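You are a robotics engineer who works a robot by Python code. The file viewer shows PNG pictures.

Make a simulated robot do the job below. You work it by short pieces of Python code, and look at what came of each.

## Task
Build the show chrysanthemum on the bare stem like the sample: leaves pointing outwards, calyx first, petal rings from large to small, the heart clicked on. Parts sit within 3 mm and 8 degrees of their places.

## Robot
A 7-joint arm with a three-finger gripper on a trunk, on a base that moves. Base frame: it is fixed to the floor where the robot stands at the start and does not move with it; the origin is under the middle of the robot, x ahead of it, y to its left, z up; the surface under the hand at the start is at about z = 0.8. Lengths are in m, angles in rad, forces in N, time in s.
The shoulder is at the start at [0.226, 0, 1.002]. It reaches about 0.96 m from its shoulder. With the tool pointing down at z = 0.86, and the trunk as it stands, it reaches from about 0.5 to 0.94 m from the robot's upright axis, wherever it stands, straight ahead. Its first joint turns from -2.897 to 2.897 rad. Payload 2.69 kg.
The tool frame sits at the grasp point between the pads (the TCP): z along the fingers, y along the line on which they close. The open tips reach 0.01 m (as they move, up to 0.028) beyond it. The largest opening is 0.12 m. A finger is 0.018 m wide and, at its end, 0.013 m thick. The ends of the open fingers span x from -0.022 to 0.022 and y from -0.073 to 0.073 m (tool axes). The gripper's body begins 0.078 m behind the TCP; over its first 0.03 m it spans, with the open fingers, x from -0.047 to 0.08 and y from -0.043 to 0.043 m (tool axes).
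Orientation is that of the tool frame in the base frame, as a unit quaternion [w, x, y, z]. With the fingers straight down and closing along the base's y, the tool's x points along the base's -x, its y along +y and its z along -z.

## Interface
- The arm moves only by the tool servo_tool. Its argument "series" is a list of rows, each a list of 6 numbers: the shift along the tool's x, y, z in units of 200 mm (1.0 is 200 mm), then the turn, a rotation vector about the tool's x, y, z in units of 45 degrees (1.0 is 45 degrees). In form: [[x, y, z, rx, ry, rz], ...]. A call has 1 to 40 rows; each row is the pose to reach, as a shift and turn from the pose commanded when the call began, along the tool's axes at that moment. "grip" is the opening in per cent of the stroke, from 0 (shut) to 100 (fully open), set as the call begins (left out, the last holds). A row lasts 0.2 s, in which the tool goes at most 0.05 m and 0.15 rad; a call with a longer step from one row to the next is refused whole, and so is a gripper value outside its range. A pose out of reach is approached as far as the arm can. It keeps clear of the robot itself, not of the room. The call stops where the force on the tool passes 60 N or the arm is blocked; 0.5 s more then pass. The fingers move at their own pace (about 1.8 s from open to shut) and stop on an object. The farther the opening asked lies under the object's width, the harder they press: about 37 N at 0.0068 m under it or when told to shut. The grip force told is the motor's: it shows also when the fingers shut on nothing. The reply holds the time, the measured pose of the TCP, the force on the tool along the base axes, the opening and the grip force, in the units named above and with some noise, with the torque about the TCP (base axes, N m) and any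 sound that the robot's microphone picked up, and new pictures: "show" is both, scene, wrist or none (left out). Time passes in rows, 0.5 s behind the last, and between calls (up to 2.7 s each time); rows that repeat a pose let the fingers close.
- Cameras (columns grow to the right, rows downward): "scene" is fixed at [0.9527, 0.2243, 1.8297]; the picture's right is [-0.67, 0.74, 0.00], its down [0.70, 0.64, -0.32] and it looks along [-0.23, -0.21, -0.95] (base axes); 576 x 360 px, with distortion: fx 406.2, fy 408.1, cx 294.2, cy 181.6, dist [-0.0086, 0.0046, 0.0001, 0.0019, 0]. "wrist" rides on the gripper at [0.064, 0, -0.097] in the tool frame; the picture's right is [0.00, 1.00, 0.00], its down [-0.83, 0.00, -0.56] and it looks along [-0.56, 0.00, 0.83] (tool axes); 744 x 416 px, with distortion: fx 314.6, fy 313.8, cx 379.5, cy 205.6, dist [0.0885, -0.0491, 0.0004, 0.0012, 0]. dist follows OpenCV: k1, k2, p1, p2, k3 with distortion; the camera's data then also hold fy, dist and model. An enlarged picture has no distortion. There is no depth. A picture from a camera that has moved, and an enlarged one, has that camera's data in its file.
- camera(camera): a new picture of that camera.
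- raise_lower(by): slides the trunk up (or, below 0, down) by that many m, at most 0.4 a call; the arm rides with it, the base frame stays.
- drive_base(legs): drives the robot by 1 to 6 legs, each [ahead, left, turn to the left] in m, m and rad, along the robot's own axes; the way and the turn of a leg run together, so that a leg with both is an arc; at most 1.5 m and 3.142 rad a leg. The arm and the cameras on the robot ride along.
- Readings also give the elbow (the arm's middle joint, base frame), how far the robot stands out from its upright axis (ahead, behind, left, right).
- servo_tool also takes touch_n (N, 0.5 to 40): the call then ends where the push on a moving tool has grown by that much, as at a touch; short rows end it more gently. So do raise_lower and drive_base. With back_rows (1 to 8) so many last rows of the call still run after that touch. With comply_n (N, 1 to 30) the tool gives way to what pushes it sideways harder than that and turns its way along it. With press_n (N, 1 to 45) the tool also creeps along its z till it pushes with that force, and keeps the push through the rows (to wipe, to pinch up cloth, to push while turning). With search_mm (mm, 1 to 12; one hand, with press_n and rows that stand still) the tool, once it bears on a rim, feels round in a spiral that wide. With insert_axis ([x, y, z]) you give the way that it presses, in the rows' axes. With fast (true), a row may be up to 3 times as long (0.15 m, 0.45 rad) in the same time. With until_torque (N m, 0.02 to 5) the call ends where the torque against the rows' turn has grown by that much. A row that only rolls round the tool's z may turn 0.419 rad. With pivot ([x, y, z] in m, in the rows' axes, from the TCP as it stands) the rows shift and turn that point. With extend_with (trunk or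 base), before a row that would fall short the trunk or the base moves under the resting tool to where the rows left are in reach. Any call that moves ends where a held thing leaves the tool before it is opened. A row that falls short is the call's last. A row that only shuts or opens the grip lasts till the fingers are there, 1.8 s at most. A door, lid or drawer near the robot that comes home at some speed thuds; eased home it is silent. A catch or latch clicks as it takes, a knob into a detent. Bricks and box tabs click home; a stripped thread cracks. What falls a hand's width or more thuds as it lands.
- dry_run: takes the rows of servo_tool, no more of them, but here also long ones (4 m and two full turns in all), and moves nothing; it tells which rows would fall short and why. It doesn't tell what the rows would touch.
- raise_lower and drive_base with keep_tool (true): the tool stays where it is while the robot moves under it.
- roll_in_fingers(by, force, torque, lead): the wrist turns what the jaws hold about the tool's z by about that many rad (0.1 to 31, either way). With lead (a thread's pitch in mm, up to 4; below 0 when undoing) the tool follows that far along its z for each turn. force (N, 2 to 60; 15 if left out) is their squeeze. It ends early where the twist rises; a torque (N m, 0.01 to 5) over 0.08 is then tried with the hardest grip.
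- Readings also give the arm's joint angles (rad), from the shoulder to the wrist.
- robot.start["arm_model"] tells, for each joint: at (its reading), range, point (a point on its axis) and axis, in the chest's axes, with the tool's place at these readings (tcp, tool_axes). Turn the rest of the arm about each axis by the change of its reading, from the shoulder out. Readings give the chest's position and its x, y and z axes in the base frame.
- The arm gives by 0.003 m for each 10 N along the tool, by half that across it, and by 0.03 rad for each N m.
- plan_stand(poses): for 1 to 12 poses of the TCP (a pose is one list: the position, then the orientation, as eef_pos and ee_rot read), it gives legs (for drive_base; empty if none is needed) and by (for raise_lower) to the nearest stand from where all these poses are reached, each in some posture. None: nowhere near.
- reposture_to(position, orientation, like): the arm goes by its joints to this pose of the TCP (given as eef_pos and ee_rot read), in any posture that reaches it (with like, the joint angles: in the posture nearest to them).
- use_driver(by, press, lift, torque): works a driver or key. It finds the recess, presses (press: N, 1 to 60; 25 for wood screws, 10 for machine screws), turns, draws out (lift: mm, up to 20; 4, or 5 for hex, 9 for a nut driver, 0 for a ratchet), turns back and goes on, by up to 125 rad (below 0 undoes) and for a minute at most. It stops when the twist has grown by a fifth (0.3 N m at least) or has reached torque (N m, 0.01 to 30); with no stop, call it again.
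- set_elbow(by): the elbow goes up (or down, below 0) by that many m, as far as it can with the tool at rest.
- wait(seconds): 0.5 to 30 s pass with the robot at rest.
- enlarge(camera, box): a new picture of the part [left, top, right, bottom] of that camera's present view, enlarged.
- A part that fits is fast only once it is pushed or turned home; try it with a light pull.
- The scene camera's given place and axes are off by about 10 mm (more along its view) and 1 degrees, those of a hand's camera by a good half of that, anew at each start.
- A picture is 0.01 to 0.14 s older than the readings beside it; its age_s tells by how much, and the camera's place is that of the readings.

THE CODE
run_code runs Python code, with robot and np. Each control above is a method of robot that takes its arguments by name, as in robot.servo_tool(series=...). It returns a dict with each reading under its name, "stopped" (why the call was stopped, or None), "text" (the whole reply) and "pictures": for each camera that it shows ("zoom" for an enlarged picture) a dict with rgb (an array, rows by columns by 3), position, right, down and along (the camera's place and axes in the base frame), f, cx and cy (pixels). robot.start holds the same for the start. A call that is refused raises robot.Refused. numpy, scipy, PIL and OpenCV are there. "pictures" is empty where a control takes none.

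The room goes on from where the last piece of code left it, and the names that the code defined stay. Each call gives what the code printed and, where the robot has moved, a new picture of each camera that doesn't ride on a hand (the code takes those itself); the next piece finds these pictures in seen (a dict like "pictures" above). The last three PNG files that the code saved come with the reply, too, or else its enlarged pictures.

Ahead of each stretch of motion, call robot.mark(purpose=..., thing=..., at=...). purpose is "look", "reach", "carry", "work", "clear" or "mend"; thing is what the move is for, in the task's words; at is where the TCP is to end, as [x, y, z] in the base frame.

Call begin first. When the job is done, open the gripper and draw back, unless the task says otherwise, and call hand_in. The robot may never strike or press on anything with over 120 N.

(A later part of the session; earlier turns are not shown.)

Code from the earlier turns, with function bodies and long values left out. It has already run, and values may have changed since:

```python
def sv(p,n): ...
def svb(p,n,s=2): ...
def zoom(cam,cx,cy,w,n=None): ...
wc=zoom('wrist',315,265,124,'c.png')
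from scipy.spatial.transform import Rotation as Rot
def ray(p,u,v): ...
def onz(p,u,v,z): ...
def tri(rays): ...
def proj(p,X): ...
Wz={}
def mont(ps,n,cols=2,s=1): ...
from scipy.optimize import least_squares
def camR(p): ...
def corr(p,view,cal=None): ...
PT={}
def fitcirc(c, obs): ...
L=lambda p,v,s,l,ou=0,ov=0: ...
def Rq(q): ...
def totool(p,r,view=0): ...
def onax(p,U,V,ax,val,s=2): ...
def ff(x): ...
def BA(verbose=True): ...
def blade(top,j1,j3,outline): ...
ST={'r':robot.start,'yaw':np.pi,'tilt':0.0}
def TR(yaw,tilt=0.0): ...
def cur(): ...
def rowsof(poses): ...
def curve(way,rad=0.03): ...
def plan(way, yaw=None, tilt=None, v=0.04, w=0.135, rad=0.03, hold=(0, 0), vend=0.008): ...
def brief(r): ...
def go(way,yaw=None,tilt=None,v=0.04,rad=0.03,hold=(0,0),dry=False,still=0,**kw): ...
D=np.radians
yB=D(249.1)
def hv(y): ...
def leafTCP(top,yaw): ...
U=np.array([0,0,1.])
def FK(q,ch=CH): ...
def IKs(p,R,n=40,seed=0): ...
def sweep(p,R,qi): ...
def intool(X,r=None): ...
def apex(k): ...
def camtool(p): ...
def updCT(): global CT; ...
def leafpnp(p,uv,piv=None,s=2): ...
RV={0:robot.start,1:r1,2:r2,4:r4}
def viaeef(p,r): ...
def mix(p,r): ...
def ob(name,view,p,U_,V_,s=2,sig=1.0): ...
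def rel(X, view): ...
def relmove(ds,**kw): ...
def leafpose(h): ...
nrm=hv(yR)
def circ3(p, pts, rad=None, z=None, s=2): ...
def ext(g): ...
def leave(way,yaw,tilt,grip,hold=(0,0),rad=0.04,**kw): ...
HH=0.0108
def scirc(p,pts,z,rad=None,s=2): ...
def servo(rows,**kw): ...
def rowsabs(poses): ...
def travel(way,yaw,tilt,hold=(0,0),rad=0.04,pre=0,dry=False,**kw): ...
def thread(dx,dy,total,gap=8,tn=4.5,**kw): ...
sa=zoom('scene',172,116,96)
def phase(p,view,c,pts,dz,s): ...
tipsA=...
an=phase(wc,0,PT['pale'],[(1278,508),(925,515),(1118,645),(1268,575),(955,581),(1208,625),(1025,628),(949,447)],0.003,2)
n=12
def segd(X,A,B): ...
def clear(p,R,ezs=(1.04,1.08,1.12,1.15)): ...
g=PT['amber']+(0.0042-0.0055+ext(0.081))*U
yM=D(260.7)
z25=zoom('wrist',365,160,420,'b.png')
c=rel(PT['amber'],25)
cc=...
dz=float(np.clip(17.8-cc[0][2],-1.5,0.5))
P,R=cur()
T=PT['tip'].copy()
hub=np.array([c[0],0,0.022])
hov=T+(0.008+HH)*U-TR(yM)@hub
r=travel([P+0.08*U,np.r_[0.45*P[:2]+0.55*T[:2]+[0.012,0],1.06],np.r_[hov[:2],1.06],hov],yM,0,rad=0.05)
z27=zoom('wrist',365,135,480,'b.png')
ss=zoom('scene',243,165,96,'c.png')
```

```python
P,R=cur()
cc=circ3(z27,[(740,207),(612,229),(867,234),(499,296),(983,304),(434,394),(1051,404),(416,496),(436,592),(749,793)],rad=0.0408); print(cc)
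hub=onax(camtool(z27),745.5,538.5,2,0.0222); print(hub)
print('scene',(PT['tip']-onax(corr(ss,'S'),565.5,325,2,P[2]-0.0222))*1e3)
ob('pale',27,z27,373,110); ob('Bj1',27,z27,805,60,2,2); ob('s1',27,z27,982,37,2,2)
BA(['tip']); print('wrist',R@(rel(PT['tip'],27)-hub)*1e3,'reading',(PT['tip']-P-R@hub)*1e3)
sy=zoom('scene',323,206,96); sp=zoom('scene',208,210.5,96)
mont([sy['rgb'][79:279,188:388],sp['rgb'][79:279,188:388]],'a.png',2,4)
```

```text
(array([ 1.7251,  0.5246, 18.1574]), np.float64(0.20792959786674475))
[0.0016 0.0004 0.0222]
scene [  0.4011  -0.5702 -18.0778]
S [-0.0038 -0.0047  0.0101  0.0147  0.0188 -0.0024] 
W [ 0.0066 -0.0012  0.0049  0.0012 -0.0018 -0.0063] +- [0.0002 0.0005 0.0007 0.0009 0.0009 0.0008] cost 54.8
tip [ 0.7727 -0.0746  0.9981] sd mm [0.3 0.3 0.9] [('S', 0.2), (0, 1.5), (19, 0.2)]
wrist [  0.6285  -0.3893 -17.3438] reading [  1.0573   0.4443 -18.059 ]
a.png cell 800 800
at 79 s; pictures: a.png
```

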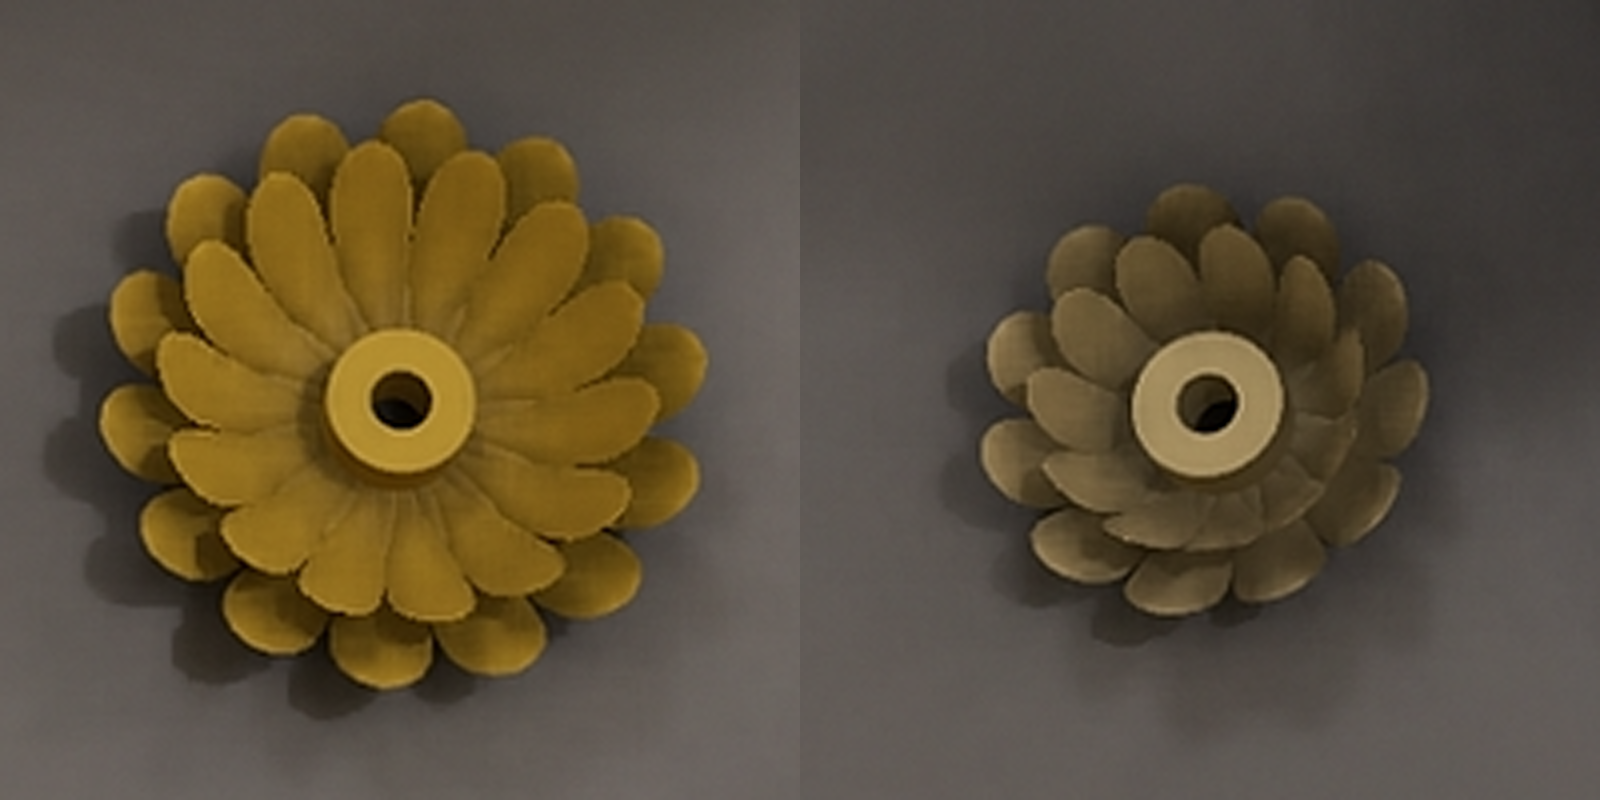

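```python
r=thread(0.7,-0.2,48.6,gap=7); RV[28]=r
P,R=cur(); print((P+R@hub-PT['collar'])*1e3)
svb(r['pictures']['wrist'],'a.png')
ty=[(425,99),(552,139),(652,229),(708,358),(695,494),(628,603),(513,675),(378,688),(243,642),(148,552),(100,425),(116,288),(183,178),(295,115)]
an=phase(sy,'S',PT['yellow'],[(u+188*4,v+79*4) for u,v in ty],0.0048,4); n=15; print(np.degrees(np.angle(np.exp(1j*n*D(an)).mean()))/n)
tp=[(1183,184),(1297,197),(1388,266),(1427,375),(1397,490),(1298,590),(1165,614),(1040,560),(980,455),(992,335),(1070,230)]
an=phase(sp,'S',PT['pale'],[(u-800+188*4,v+79*4) for u,v in tp],0.003,4); n=11; print(np.degrees(np.angle(np.exp(1j*n*D(an)).mean()))/n)
```

```text
time_s: 82.2 | eef_pos: [0.7742, -0.0734, 0.9892] | ee_rot: [-0.001, -0.647, 0.762, 0.0] | contact_force: [0.0, -0.4, -0.1] | moment: [0.04, -0.01, 0.01] | finger_gap: 0.08 | gripper_force: 21.2 | joint angles: [-0.618, 1.918, 1.381, 1.4, 1.251, 1.808, 0.876] | elbow: [0.5178, 0.168, 1.1283] | joints allow a turn about the tool's z of: [2.094, -3.84] | trunk travel left (down, up): [-0.578, 0.035]
[ 0.7265 -0.3534 43.9452]
r [32.8 32.7 32.6 32.9 32.9 33.2 33.4 33.4 33.5 33.5 33.3 33.  33.3 32.8]
ang [  9.5  35.7  60.8  86.5 111.5 138.4 165.8 191.7 217.1 242.3 267.2 292.5 319.5 345.3]
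7.3216290201027086
r [24.1 23.9 23.9 23.9 23.7 24.1 24.  24.1 24.2 24.  24.2]
ang [  0.5  36.6  70.8 106.7 138.3 170.1 201.2 231.2 262.1 295.7 327.8]
3.700351224186049
at 82 s; pictures: scene, a.png
```

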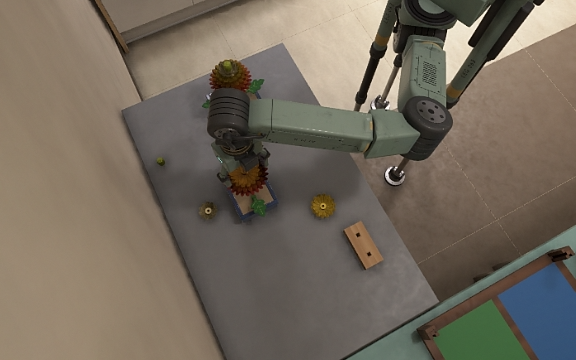

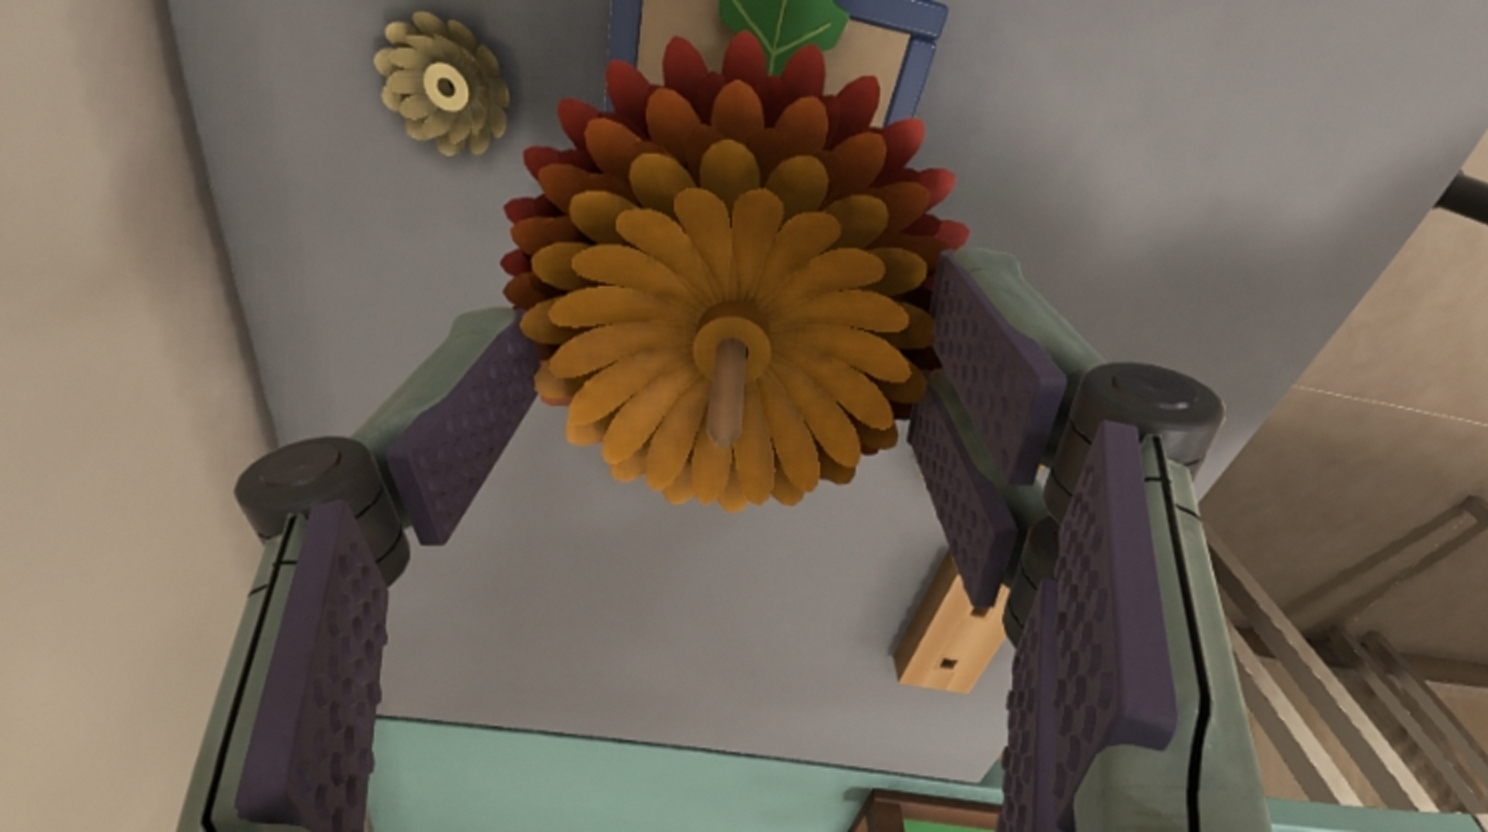

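```python
P,R=cur(); g=PT['yellow']+(0.0048-0.0052+ext(0.064))*U; yY=D(267.4); g+=0.0007*hv(yY); print(g)
robot.mark(purpose='clear',thing='amber petal ring (middle size)',at=P.tolist())
servo([[0]*6],grip=73)
robot.mark(purpose='reach',thing='yellow petal ring (second smallest)',at=g.tolist())
r=travel([P+0.055*U,np.r_[0.25*P[:2]+0.75*g[:2],1.0],np.r_[g[:2],0.92],g],yY,0,rad=0.045,hold=(0.04,0.07)); RV[29]=r
z29=zoom('wrist',365,160,400,'b.png'); s29=zoom('scene',243,168,96,'c.png'); print(intool(PT['yellow'])*1e3)
```

```text
[0.6719 0.0903 0.8353]
time_s: 82.8 | eef_pos: [0.7742, -0.0734, 0.9892] | ee_rot: [-0.001, -0.647, 0.762, 0.001] | contact_force: [-0.2, 0.4, -0.2] | mean force: [0.18, -0.03, 0.39] | moment: [-0.04, -0.01, 0.01] | finger_gap: 0.0881 | gripper_force: 0.1 | joint angles: [-0.618, 1.918, 1.381, 1.4, 1.251, 1.808, 0.876] | elbow: [0.5178, 0.168, 1.1283] | joints allow a turn about the tool's z of: [2.094, -3.84] | trunk travel left (down, up): [-0.578, 0.035]
time_s: 85.5 | eef_pos: [0.6735, 0.0903, 0.8343] | ee_rot: [0.002, -0.69, 0.723, -0.003] | contact_force: [-0.5, 0.9, -0.2] | moment: [0.01, -0.01, -0.02] | finger_gap: 0.0881 | gripper_force: 0.1 | joint angles: [-1.19, 1.677, 1.461, 1.962, 1.435, 1.627, 0.838] | elbow: [0.3905, 0.3186, 1.0426] | joints allow a turn about the tool's z of: [2.094, -3.84] | trunk travel left (down, up): [-0.578, 0.035]
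[-0.6961  1.7817 24.8513]
at 86 s; pictures: scene, b.png, c.png
```

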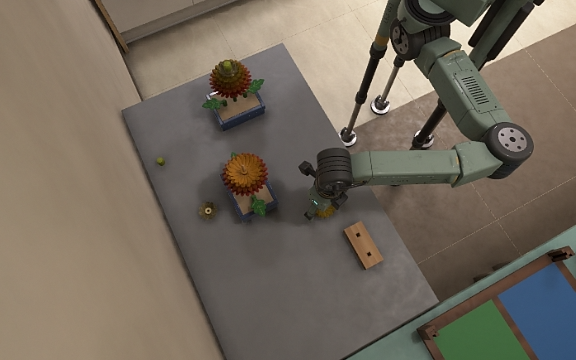

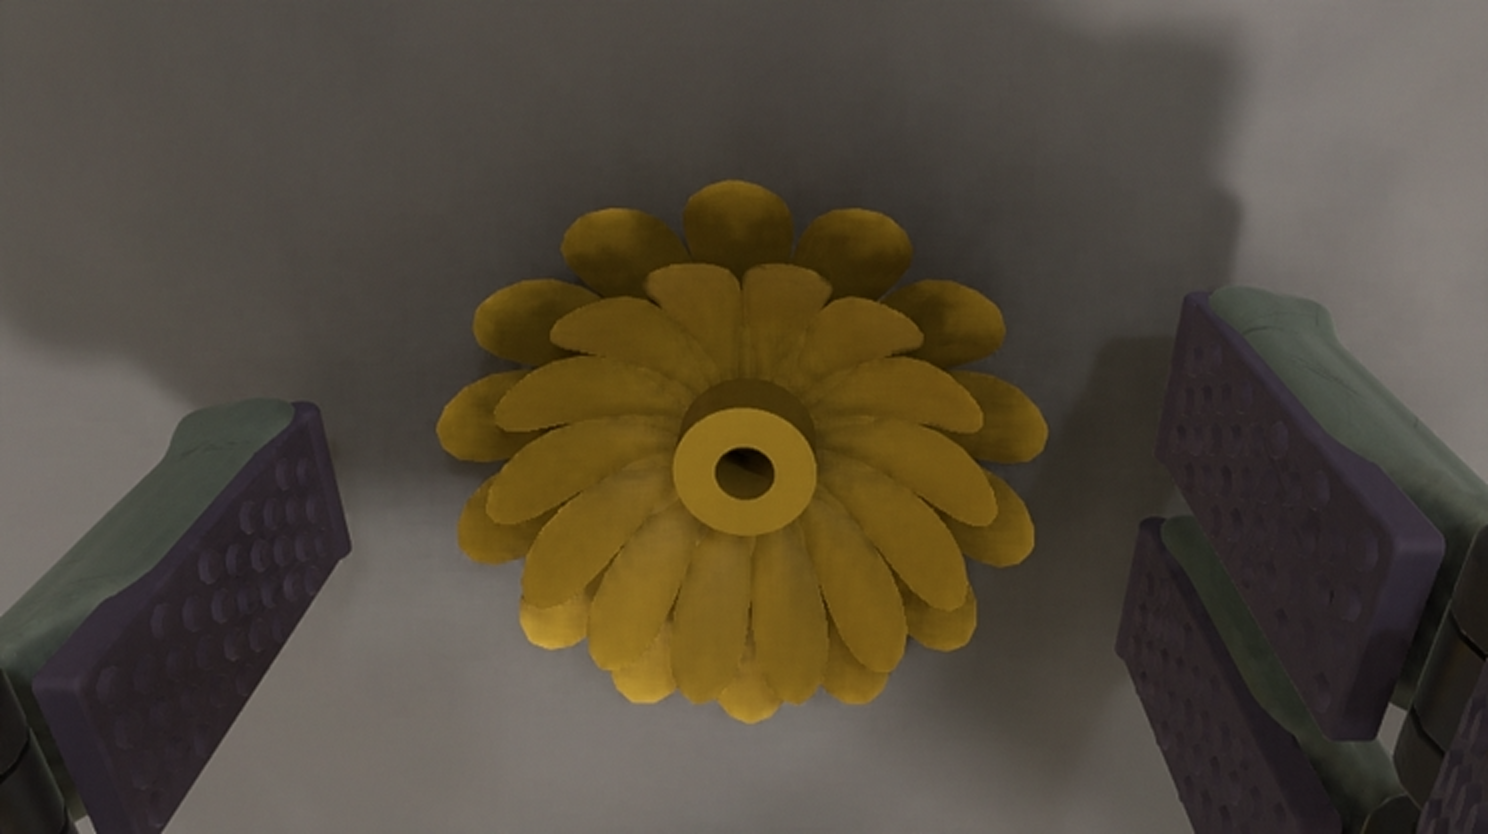

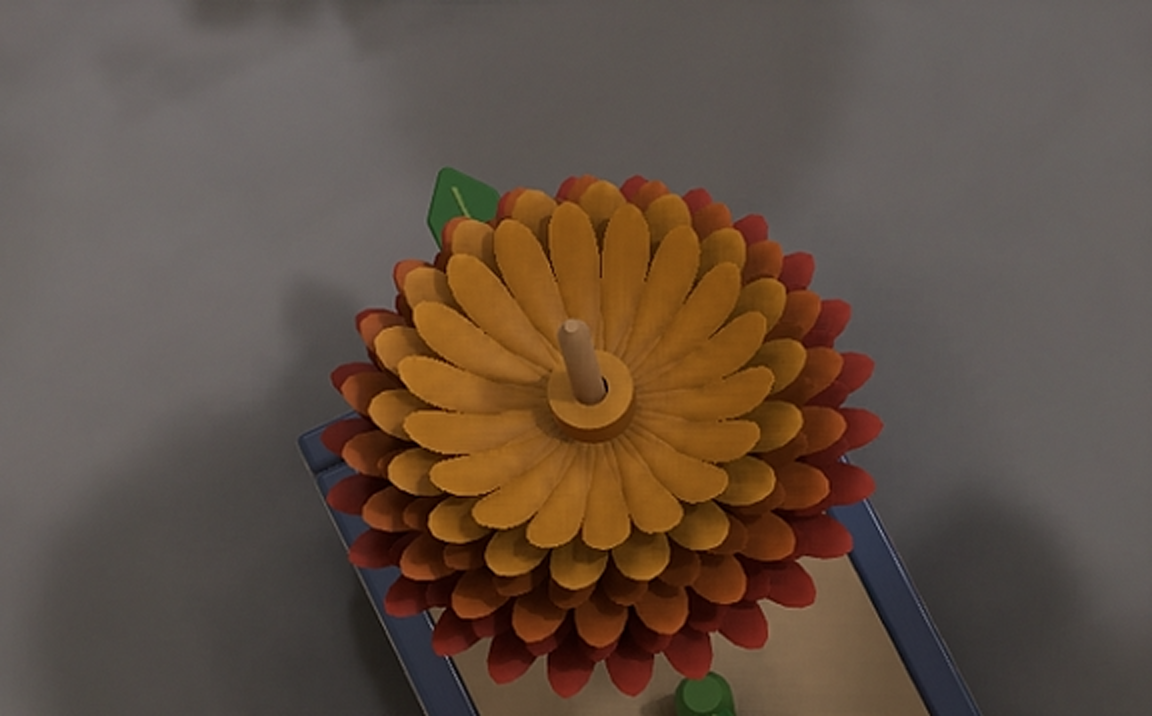

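```python
ob('yellow',29,z29,744.5,473); BA(['yellow']); c=rel(PT['yellow'],29); print(c*1e3)
cc=circ3(z29,[(735,180),(585,216),(888,216),(476,310),(1003,313),(436,428),(1048,431),(459,540),(1033,543),(530,641),(968,641),(750,723)],z=c[2]-0.0048); print(cc)
dz=float(np.clip(25.6-c[2]*1e3,-1.5,1.5)); print(dz)
r=relmove([(0,0,dz)]*3,grip=48,show='wrist'); RV[30]=r
assert r['gripper_force']>8
P,R=cur(); T=PT['tip'].copy(); hub=np.array([c[0],0.0004,c[2]+dz*1e-3])
hov=T+(0.008+HH)*U-TR(yY)@hub
robot.mark(purpose='carry',thing='yellow petal ring (second smallest)',at=(PT['collar']+5*HH*U-TR(yY)@hub).tolist())
r=travel([P+0.10*U,np.r_[0.6*P[:2]+0.4*T[:2],1.064],np.r_[hov[:2],1.064],hov],yY,0,rad=0.05); RV[31]=r; print(hov)
z31=zoom('wrist',365,135,480,'b.png'); ss=zoom('scene',243,165,96,'c.png')
```

```text
S [-0.0037 -0.0048  0.0102  0.0147  0.0186 -0.002 ] 
W [ 0.0067 -0.0012  0.0048  0.0012 -0.0021 -0.0061] +- [0.0002 0.0005 0.0007 0.0009 0.0009 0.0008] cost 56.5
yellow [0.6721 0.0911 0.8096] sd mm [0.2 0.2 0.9] [('S', 0.2), (0, 0.1), (1, 0.5), (2, 0.5), (4, 0.3), (9, 2.3), (14, 0.7), (15, 0.9), (29, 0.6)]
[ 0.1592  0.3397 24.6436]
(array([ 0.6905,  0.3966, 32.663 ]), np.float64(0.2644647255527696))
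0.9563960808322314
time_s: 86.2 | eef_pos: [0.6721, 0.0901, 0.8359] | ee_rot: [0.002, -0.69, 0.723, -0.003] | contact_force: [0.1, 0.1, -0.2] | mean force: [0.58, -0.2, 0.16] | moment: [0.0, 0.02, 0.01] | finger_gap: 0.0644 | gripper_force: 12.3 | joint angles: [-1.19, 1.679, 1.459, 1.962, 1.433, 1.628, 0.838] | elbow: [0.3918, 0.3169, 1.0431] | joints allow a turn about the tool's z of: [2.094, -3.84] | trunk travel left (down, up): [-0.578, 0.035]
time_s: 89.3 | eef_pos: [0.7736, -0.0743, 1.0436] | ee_rot: [0.0, -0.693, 0.721, 0.0] | contact_force: [0.8, -0.7, 0.0] | moment: [0.0, 0.0, -0.02] | finger_gap: 0.0644 | gripper_force: 28.3 | joint angles: [-0.581, 2.005, 1.363, 1.288, 1.192, 1.874, 0.801] | elbow: [0.5138, 0.1484, 1.1585] | joints allow a turn about the tool's z of: [2.094, -3.84] | trunk travel left (down, up): [-0.578, 0.035]
[ 0.7731 -0.0745  1.0426]
at 89 s; pictures: scene, b.png, c.png
```

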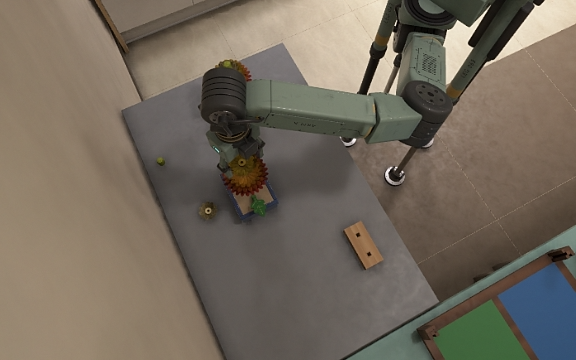

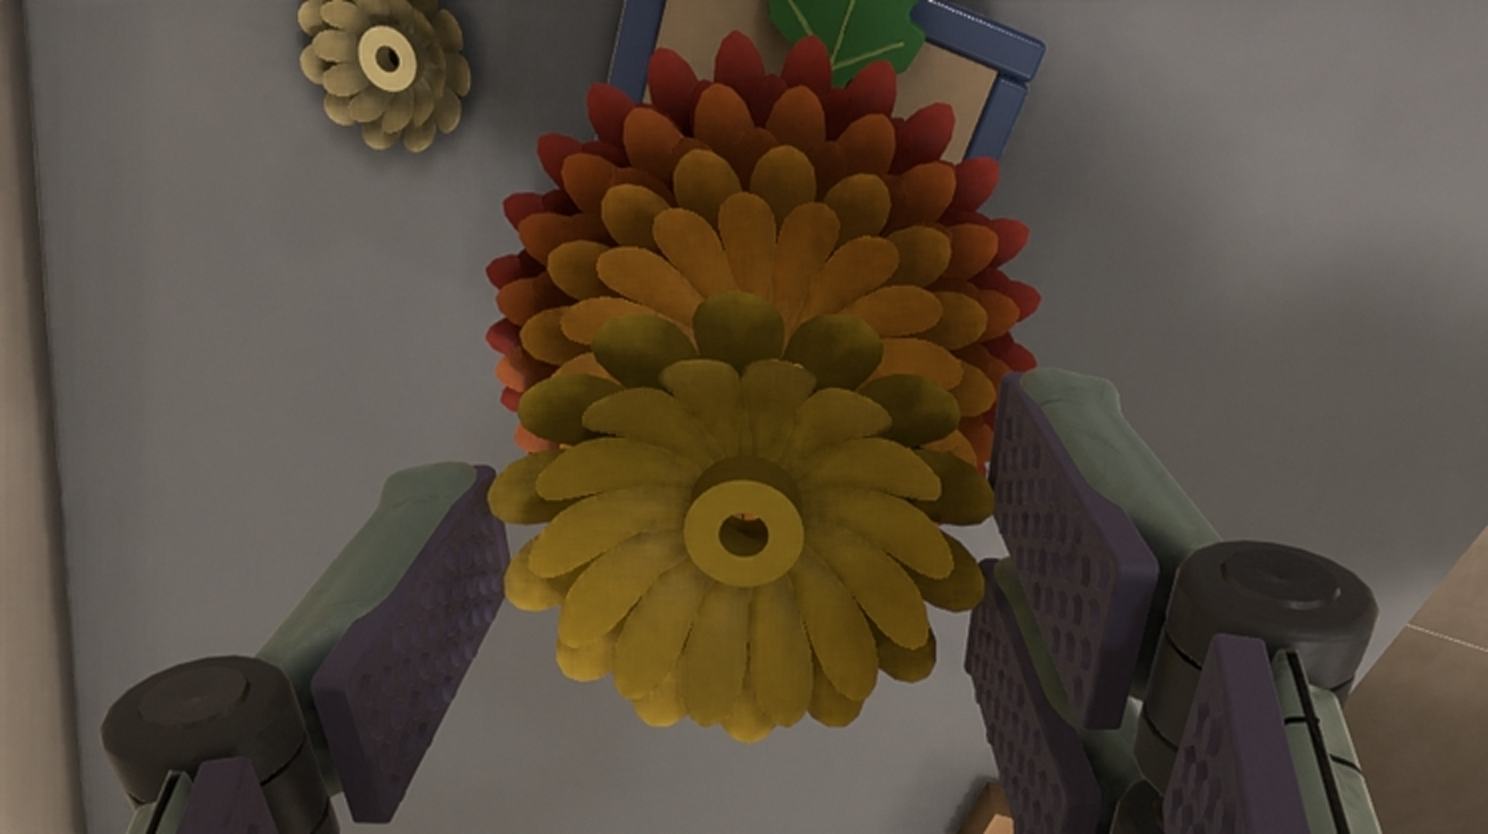

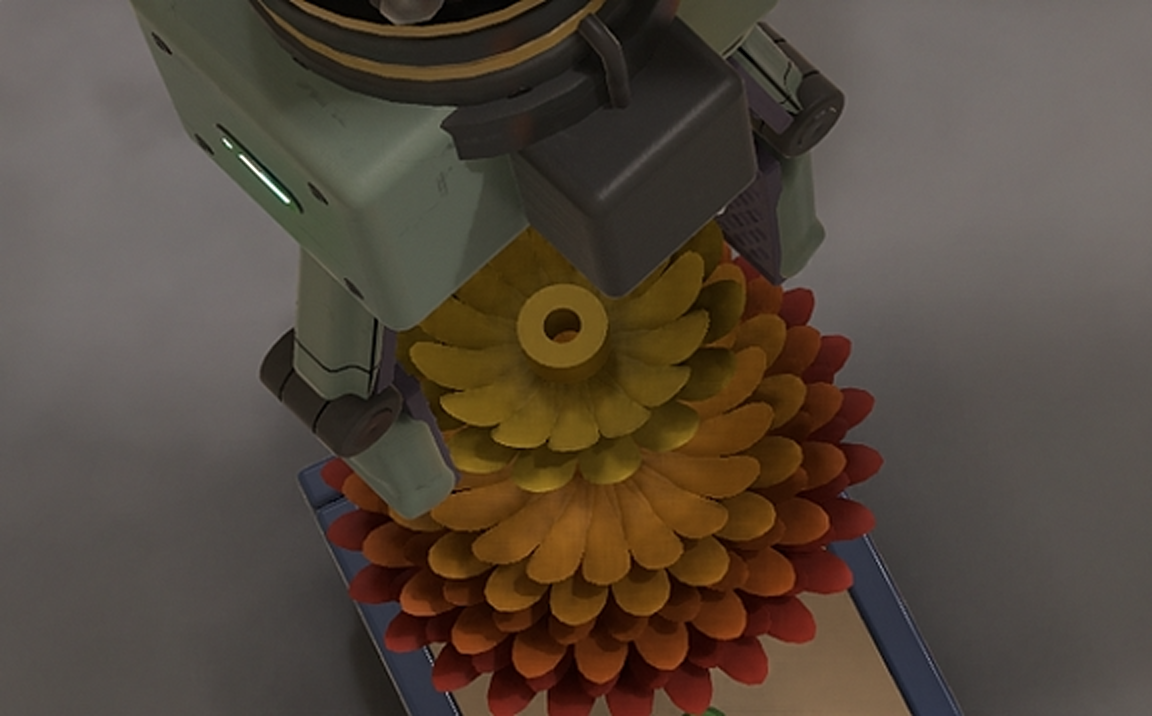

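```python
P,R=cur()
cc=circ3(z31,[(737,291),(612,320),(863,320),(520,398),(958,401),(488,497),(505,590),(563,674),(929,674),(748,742)],rad=0.03266); print(cc)
hz=cc[0][2]*1e-3+0.0048
hub=onax(camtool(z31),743.5,535,2,hz); print(hub)
ds=(PT['tip']-onax(corr(ss,'S'),562,325.5,2,P[2]-hz))*1e3
ob('pale',31,z31,387,59); ob('s1',31,z31,998,69,2,2)
BA(['tip']); dw=R@(rel(PT['tip'],31)-hub)*1e3; dr=(PT['tip']-P-R@hub)*1e3; print(ds,dw,dr)
d=0.4*ds+0.45*dw+0.15*dr; total=-d[2]+(PT['tip'][2]-PT['collar'][2])*1e3-55; print(d,total)
assert np.linalg.norm((ds-dw)[:2])<1.2
r=thread(d[0],d[1],total,gap=8); RV[32]=r
P,R=cur(); print((P+R@hub-PT['collar'])*1e3)
svb(r['pictures']['wrist'],'a.png')
```

```text
(array([ 0.6296,  0.1329, 21.2913]), np.float64(0.2116438983067251))
[-0.      0.      0.0261]
S [-0.0037 -0.0048  0.0102  0.0147  0.0186 -0.0021] 
W [ 0.0067 -0.0012  0.0048  0.0012 -0.0021 -0.0061] +- [0.0002 0.0005 0.0006 0.0009 0.0009 0.0008] cost 57.2
tip [ 0.7727 -0.0746  0.9982] sd mm [0.3 0.3 0.9] [('S', 0.2), (0, 1.5), (19, 0.2)]
[ -0.3497  -0.6354 -19.2929] [ -0.554   -1.1658 -18.816 ] [ -0.8799  -0.3497 -19.2982]
[ -0.5211  -0.8312 -19.0791] 39.15249655505738
time_s: 91.8 | eef_pos: [0.773, -0.0748, 1.0039] | ee_rot: [0.0, -0.693, 0.721, 0.0] | contact_force: [0.0, -0.4, 2.2] | moment: [0.0, -0.03, 0.01] | finger_gap: 0.0644 | gripper_force: 28.7 | joint angles: [-0.611, 1.955, 1.388, 1.375, 1.22, 1.813, 0.768] | elbow: [0.5162, 0.1584, 1.1441] | joints allow a turn about the tool's z of: [2.269, -3.84] | trunk travel left (down, up): [-0.578, 0.035]
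[ 0.2212 -0.2199 54.6716]
at 92 s; pictures: scene, a.png
```

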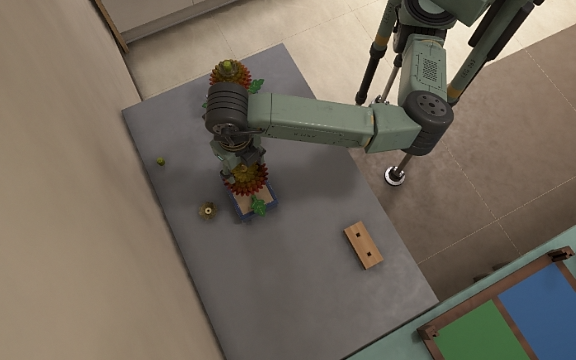

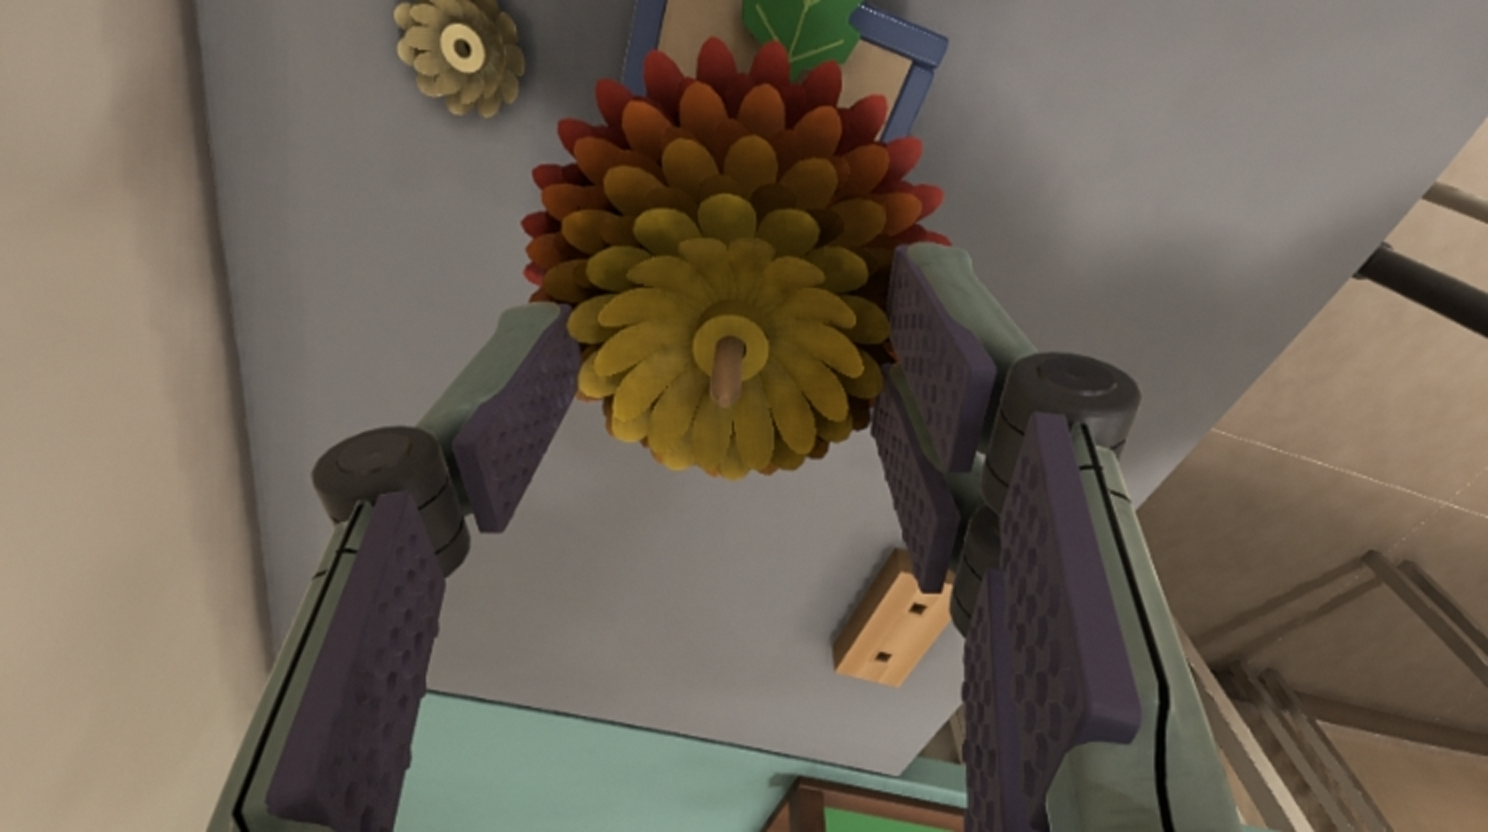

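```python
P,R=cur(); yP=D(240.7); g=PT['pale']+(0.003-0.0052+ext(0.047))*U+0.0007*hv(yP); print(g)
robot.mark(purpose='clear',thing='yellow petal ring (second smallest)',at=(P+0.035*U).tolist())
relmove([(0,0,0)]*3+[(0,0,z) for z in (4,14,27,35)],grip=60)
robot.mark(purpose='reach',thing='pale petal ring (smallest)',at=g.tolist())
r=travel([np.r_[(g+0.012*nrm)[:2],1.048],np.r_[(g+0.008*nrm)[:2],0.92],np.r_[g[:2],0.865],g],yP,0,rad=0.04,hold=(0,0.17),grip=49); RV[33]=r
z33=zoom('wrist',365,160,400,'b.png'); s33=zoom('scene',230,185,130,'c.png'); print(intool(PT['pale'])*1e3)
```

```text
[ 0.8805 -0.1194  0.8354]
time_s: 93.8 | eef_pos: [0.7723, -0.0764, 1.0395] | ee_rot: [0.0, -0.692, 0.722, 0.0] | contact_force: [-0.5, -0.1, 1.4] | moment: [-0.02, -0.01, 0.02] | finger_gap: 0.0722 | gripper_force: 0.1 | joint angles: [-0.586, 1.998, 1.363, 1.302, 1.196, 1.866, 0.794] | elbow: [0.518, 0.1512, 1.1592] | joints allow a turn about the tool's z of: [2.269, -3.84] | trunk travel left (down, up): [-0.578, 0.035]
time_s: 96.5 | eef_pos: [0.8801, -0.119, 0.8346] | ee_rot: [0.0, -0.505, 0.863, 0.0] | contact_force: [-0.6, -0.2, 0.2] | moment: [-0.03, -0.01, -0.03] | finger_gap: 0.0591 | gripper_force: 0.2 | joint angles: [-0.311, 1.696, 1.587, 0.974, 1.457, 1.63, 1.417] | elbow: [0.5766, 0.0782, 1.0463] | joints allow a turn about the tool's z of: [1.571, -4.363] | trunk travel left (down, up): [-0.578, 0.035]
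[-0.5928 -0.5535 24.9843]
at 96 s; pictures: scene, b.png, c.png
```

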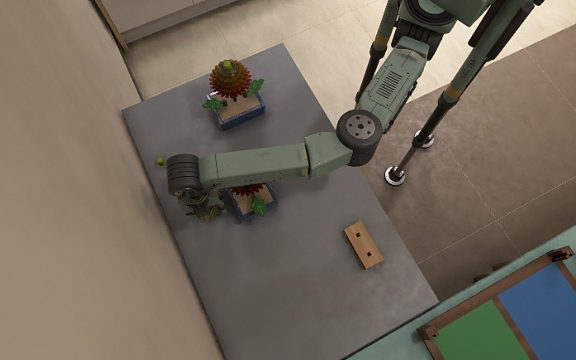

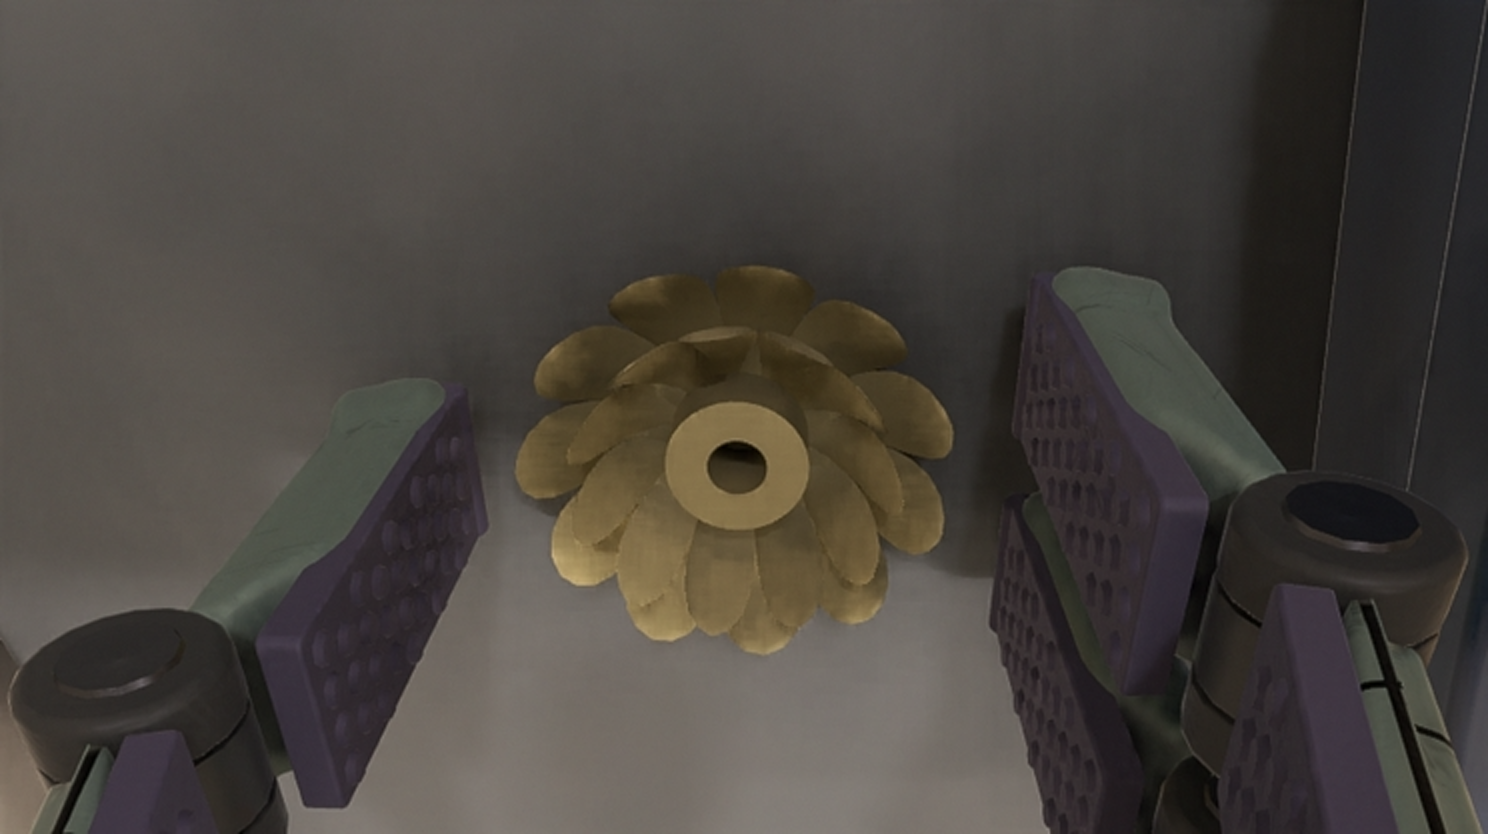

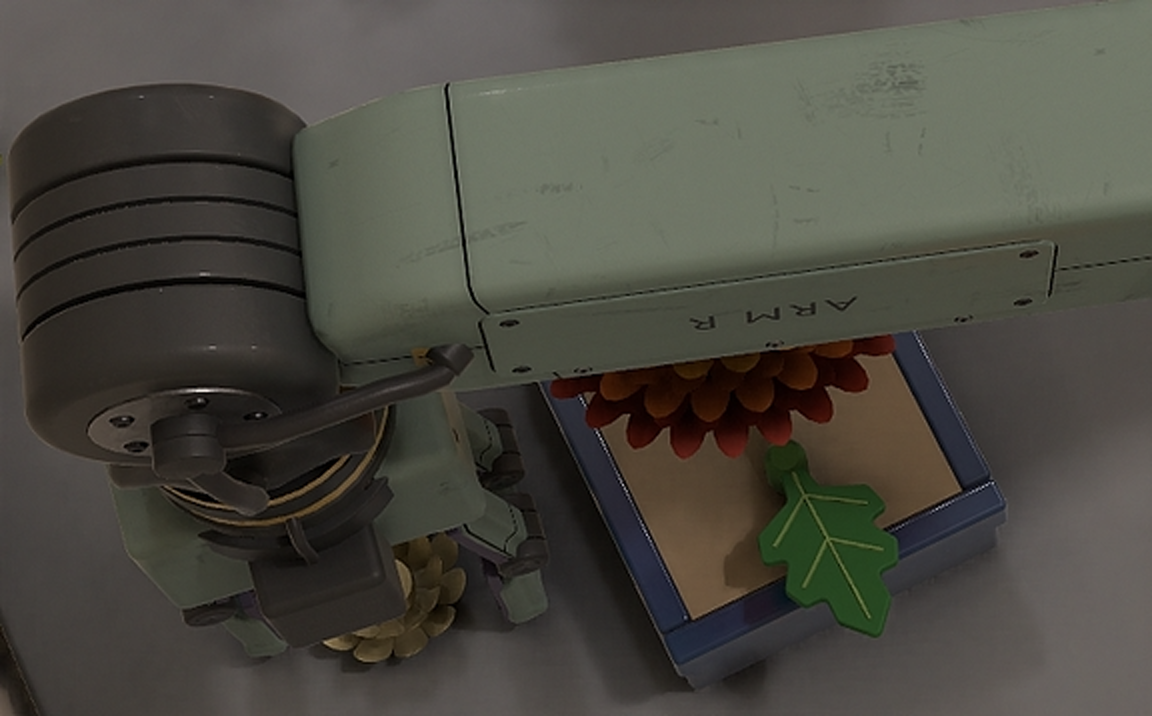

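```python
ob('pale',33,z33,737,467); BA(['pale']); c=rel(PT['pale'],33); print(c*1e3)
print(circ3(z33,[(665,465),(809,466),(737,401),(737,530)],rad=0.00805))
dz=float(np.clip(25.6-c[2]*1e3,-1.5,1.5)); print(dz)
r=relmove([(0,0,dz)]*3,grip=34,show='wrist'); RV[34]=r
assert r['gripper_force']>8
P,R=cur(); T=PT['tip'].copy(); hub=np.array([c[0],0.0005,c[2]+dz*1e-3])
hov=T+(0.008+HH)*U-TR(yB)@hub
robot.mark(purpose='carry',thing='pale petal ring (smallest)',at=(PT['collar']+0.066*U-TR(yB)@hub).tolist())
r=travel([P+0.06*U+0.005*nrm,np.r_[(P+0.004*nrm)[:2],1.062],np.r_[hov[:2],1.062],hov],yB,0,rad=0.05,hold=(0.19,0.02)); RV[35]=r; print(hov)
svb(r['pictures']['wrist'],'a.png'); z35=zoom('wrist',365,135,480,'b.png'); ss=zoom('scene',243,165,96,'c.png')
```

```text
S [-0.0037 -0.0047  0.0103  0.0147  0.0187 -0.0021] 
W [ 0.0067 -0.0012  0.0049  0.0013 -0.0019 -0.006 ] +- [0.0002 0.0005 0.0007 0.0009 0.0009 0.0008] cost 58.0
pale [ 0.8808 -0.1187  0.8097] sd mm [0.2 0.2 0.9] [('S', 0.4), (0, 0.1), (5, 0.4), (6, 0.3), (7, 0.4), (9, 0.3), (10, 0.5), (11, 0.2), (14, 0.4), (15, 0.6), (18, 0.9), (19, 0.4), (23, 0.6), (27, 0.4), (31, 0.7), (33, 0.4)]
[ 0.3443 -0.6859 25.5051]
(array([ 0.6042, -0.5879, 24.9025]), np.float64(0.04399012679231519))
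0.09494891228184699
time_s: 97.7 | eef_pos: [0.8801, -0.1191, 0.8348] | ee_rot: [0.0, -0.505, 0.863, 0.0] | contact_force: [0.0, 0.2, -0.6] | mean force: [0.83, 0.49, 0.08] | moment: [-0.02, -0.02, -0.02] | finger_gap: 0.0451 | gripper_force: 21.1 | joint angles: [-0.311, 1.696, 1.587, 0.974, 1.457, 1.63, 1.417] | elbow: [0.5766, 0.0782, 1.0463] | joints allow a turn about the tool's z of: [1.571, -4.363] | trunk travel left (down, up): [-0.578, 0.035]
time_s: 100.5 | eef_pos: [0.7743, -0.0745, 1.0419] | ee_rot: [-0.001, -0.566, 0.825, -0.001] | contact_force: [-0.1, 0.9, -0.9] | moment: [-0.04, -0.01, 0.04] | finger_gap: 0.0451 | gripper_force: 21.3 | joint angles: [-0.579, 1.988, 1.346, 1.29, 1.213, 1.887, 1.122] | elbow: [0.5182, 0.1511, 1.1537] | joints allow a turn about the tool's z of: [1.92, -4.189] | trunk travel left (down, up): [-0.578, 0.035]
[ 0.7733 -0.0745  1.0426]
at 100 s; pictures: scene, a.png, b.png, c.png
```

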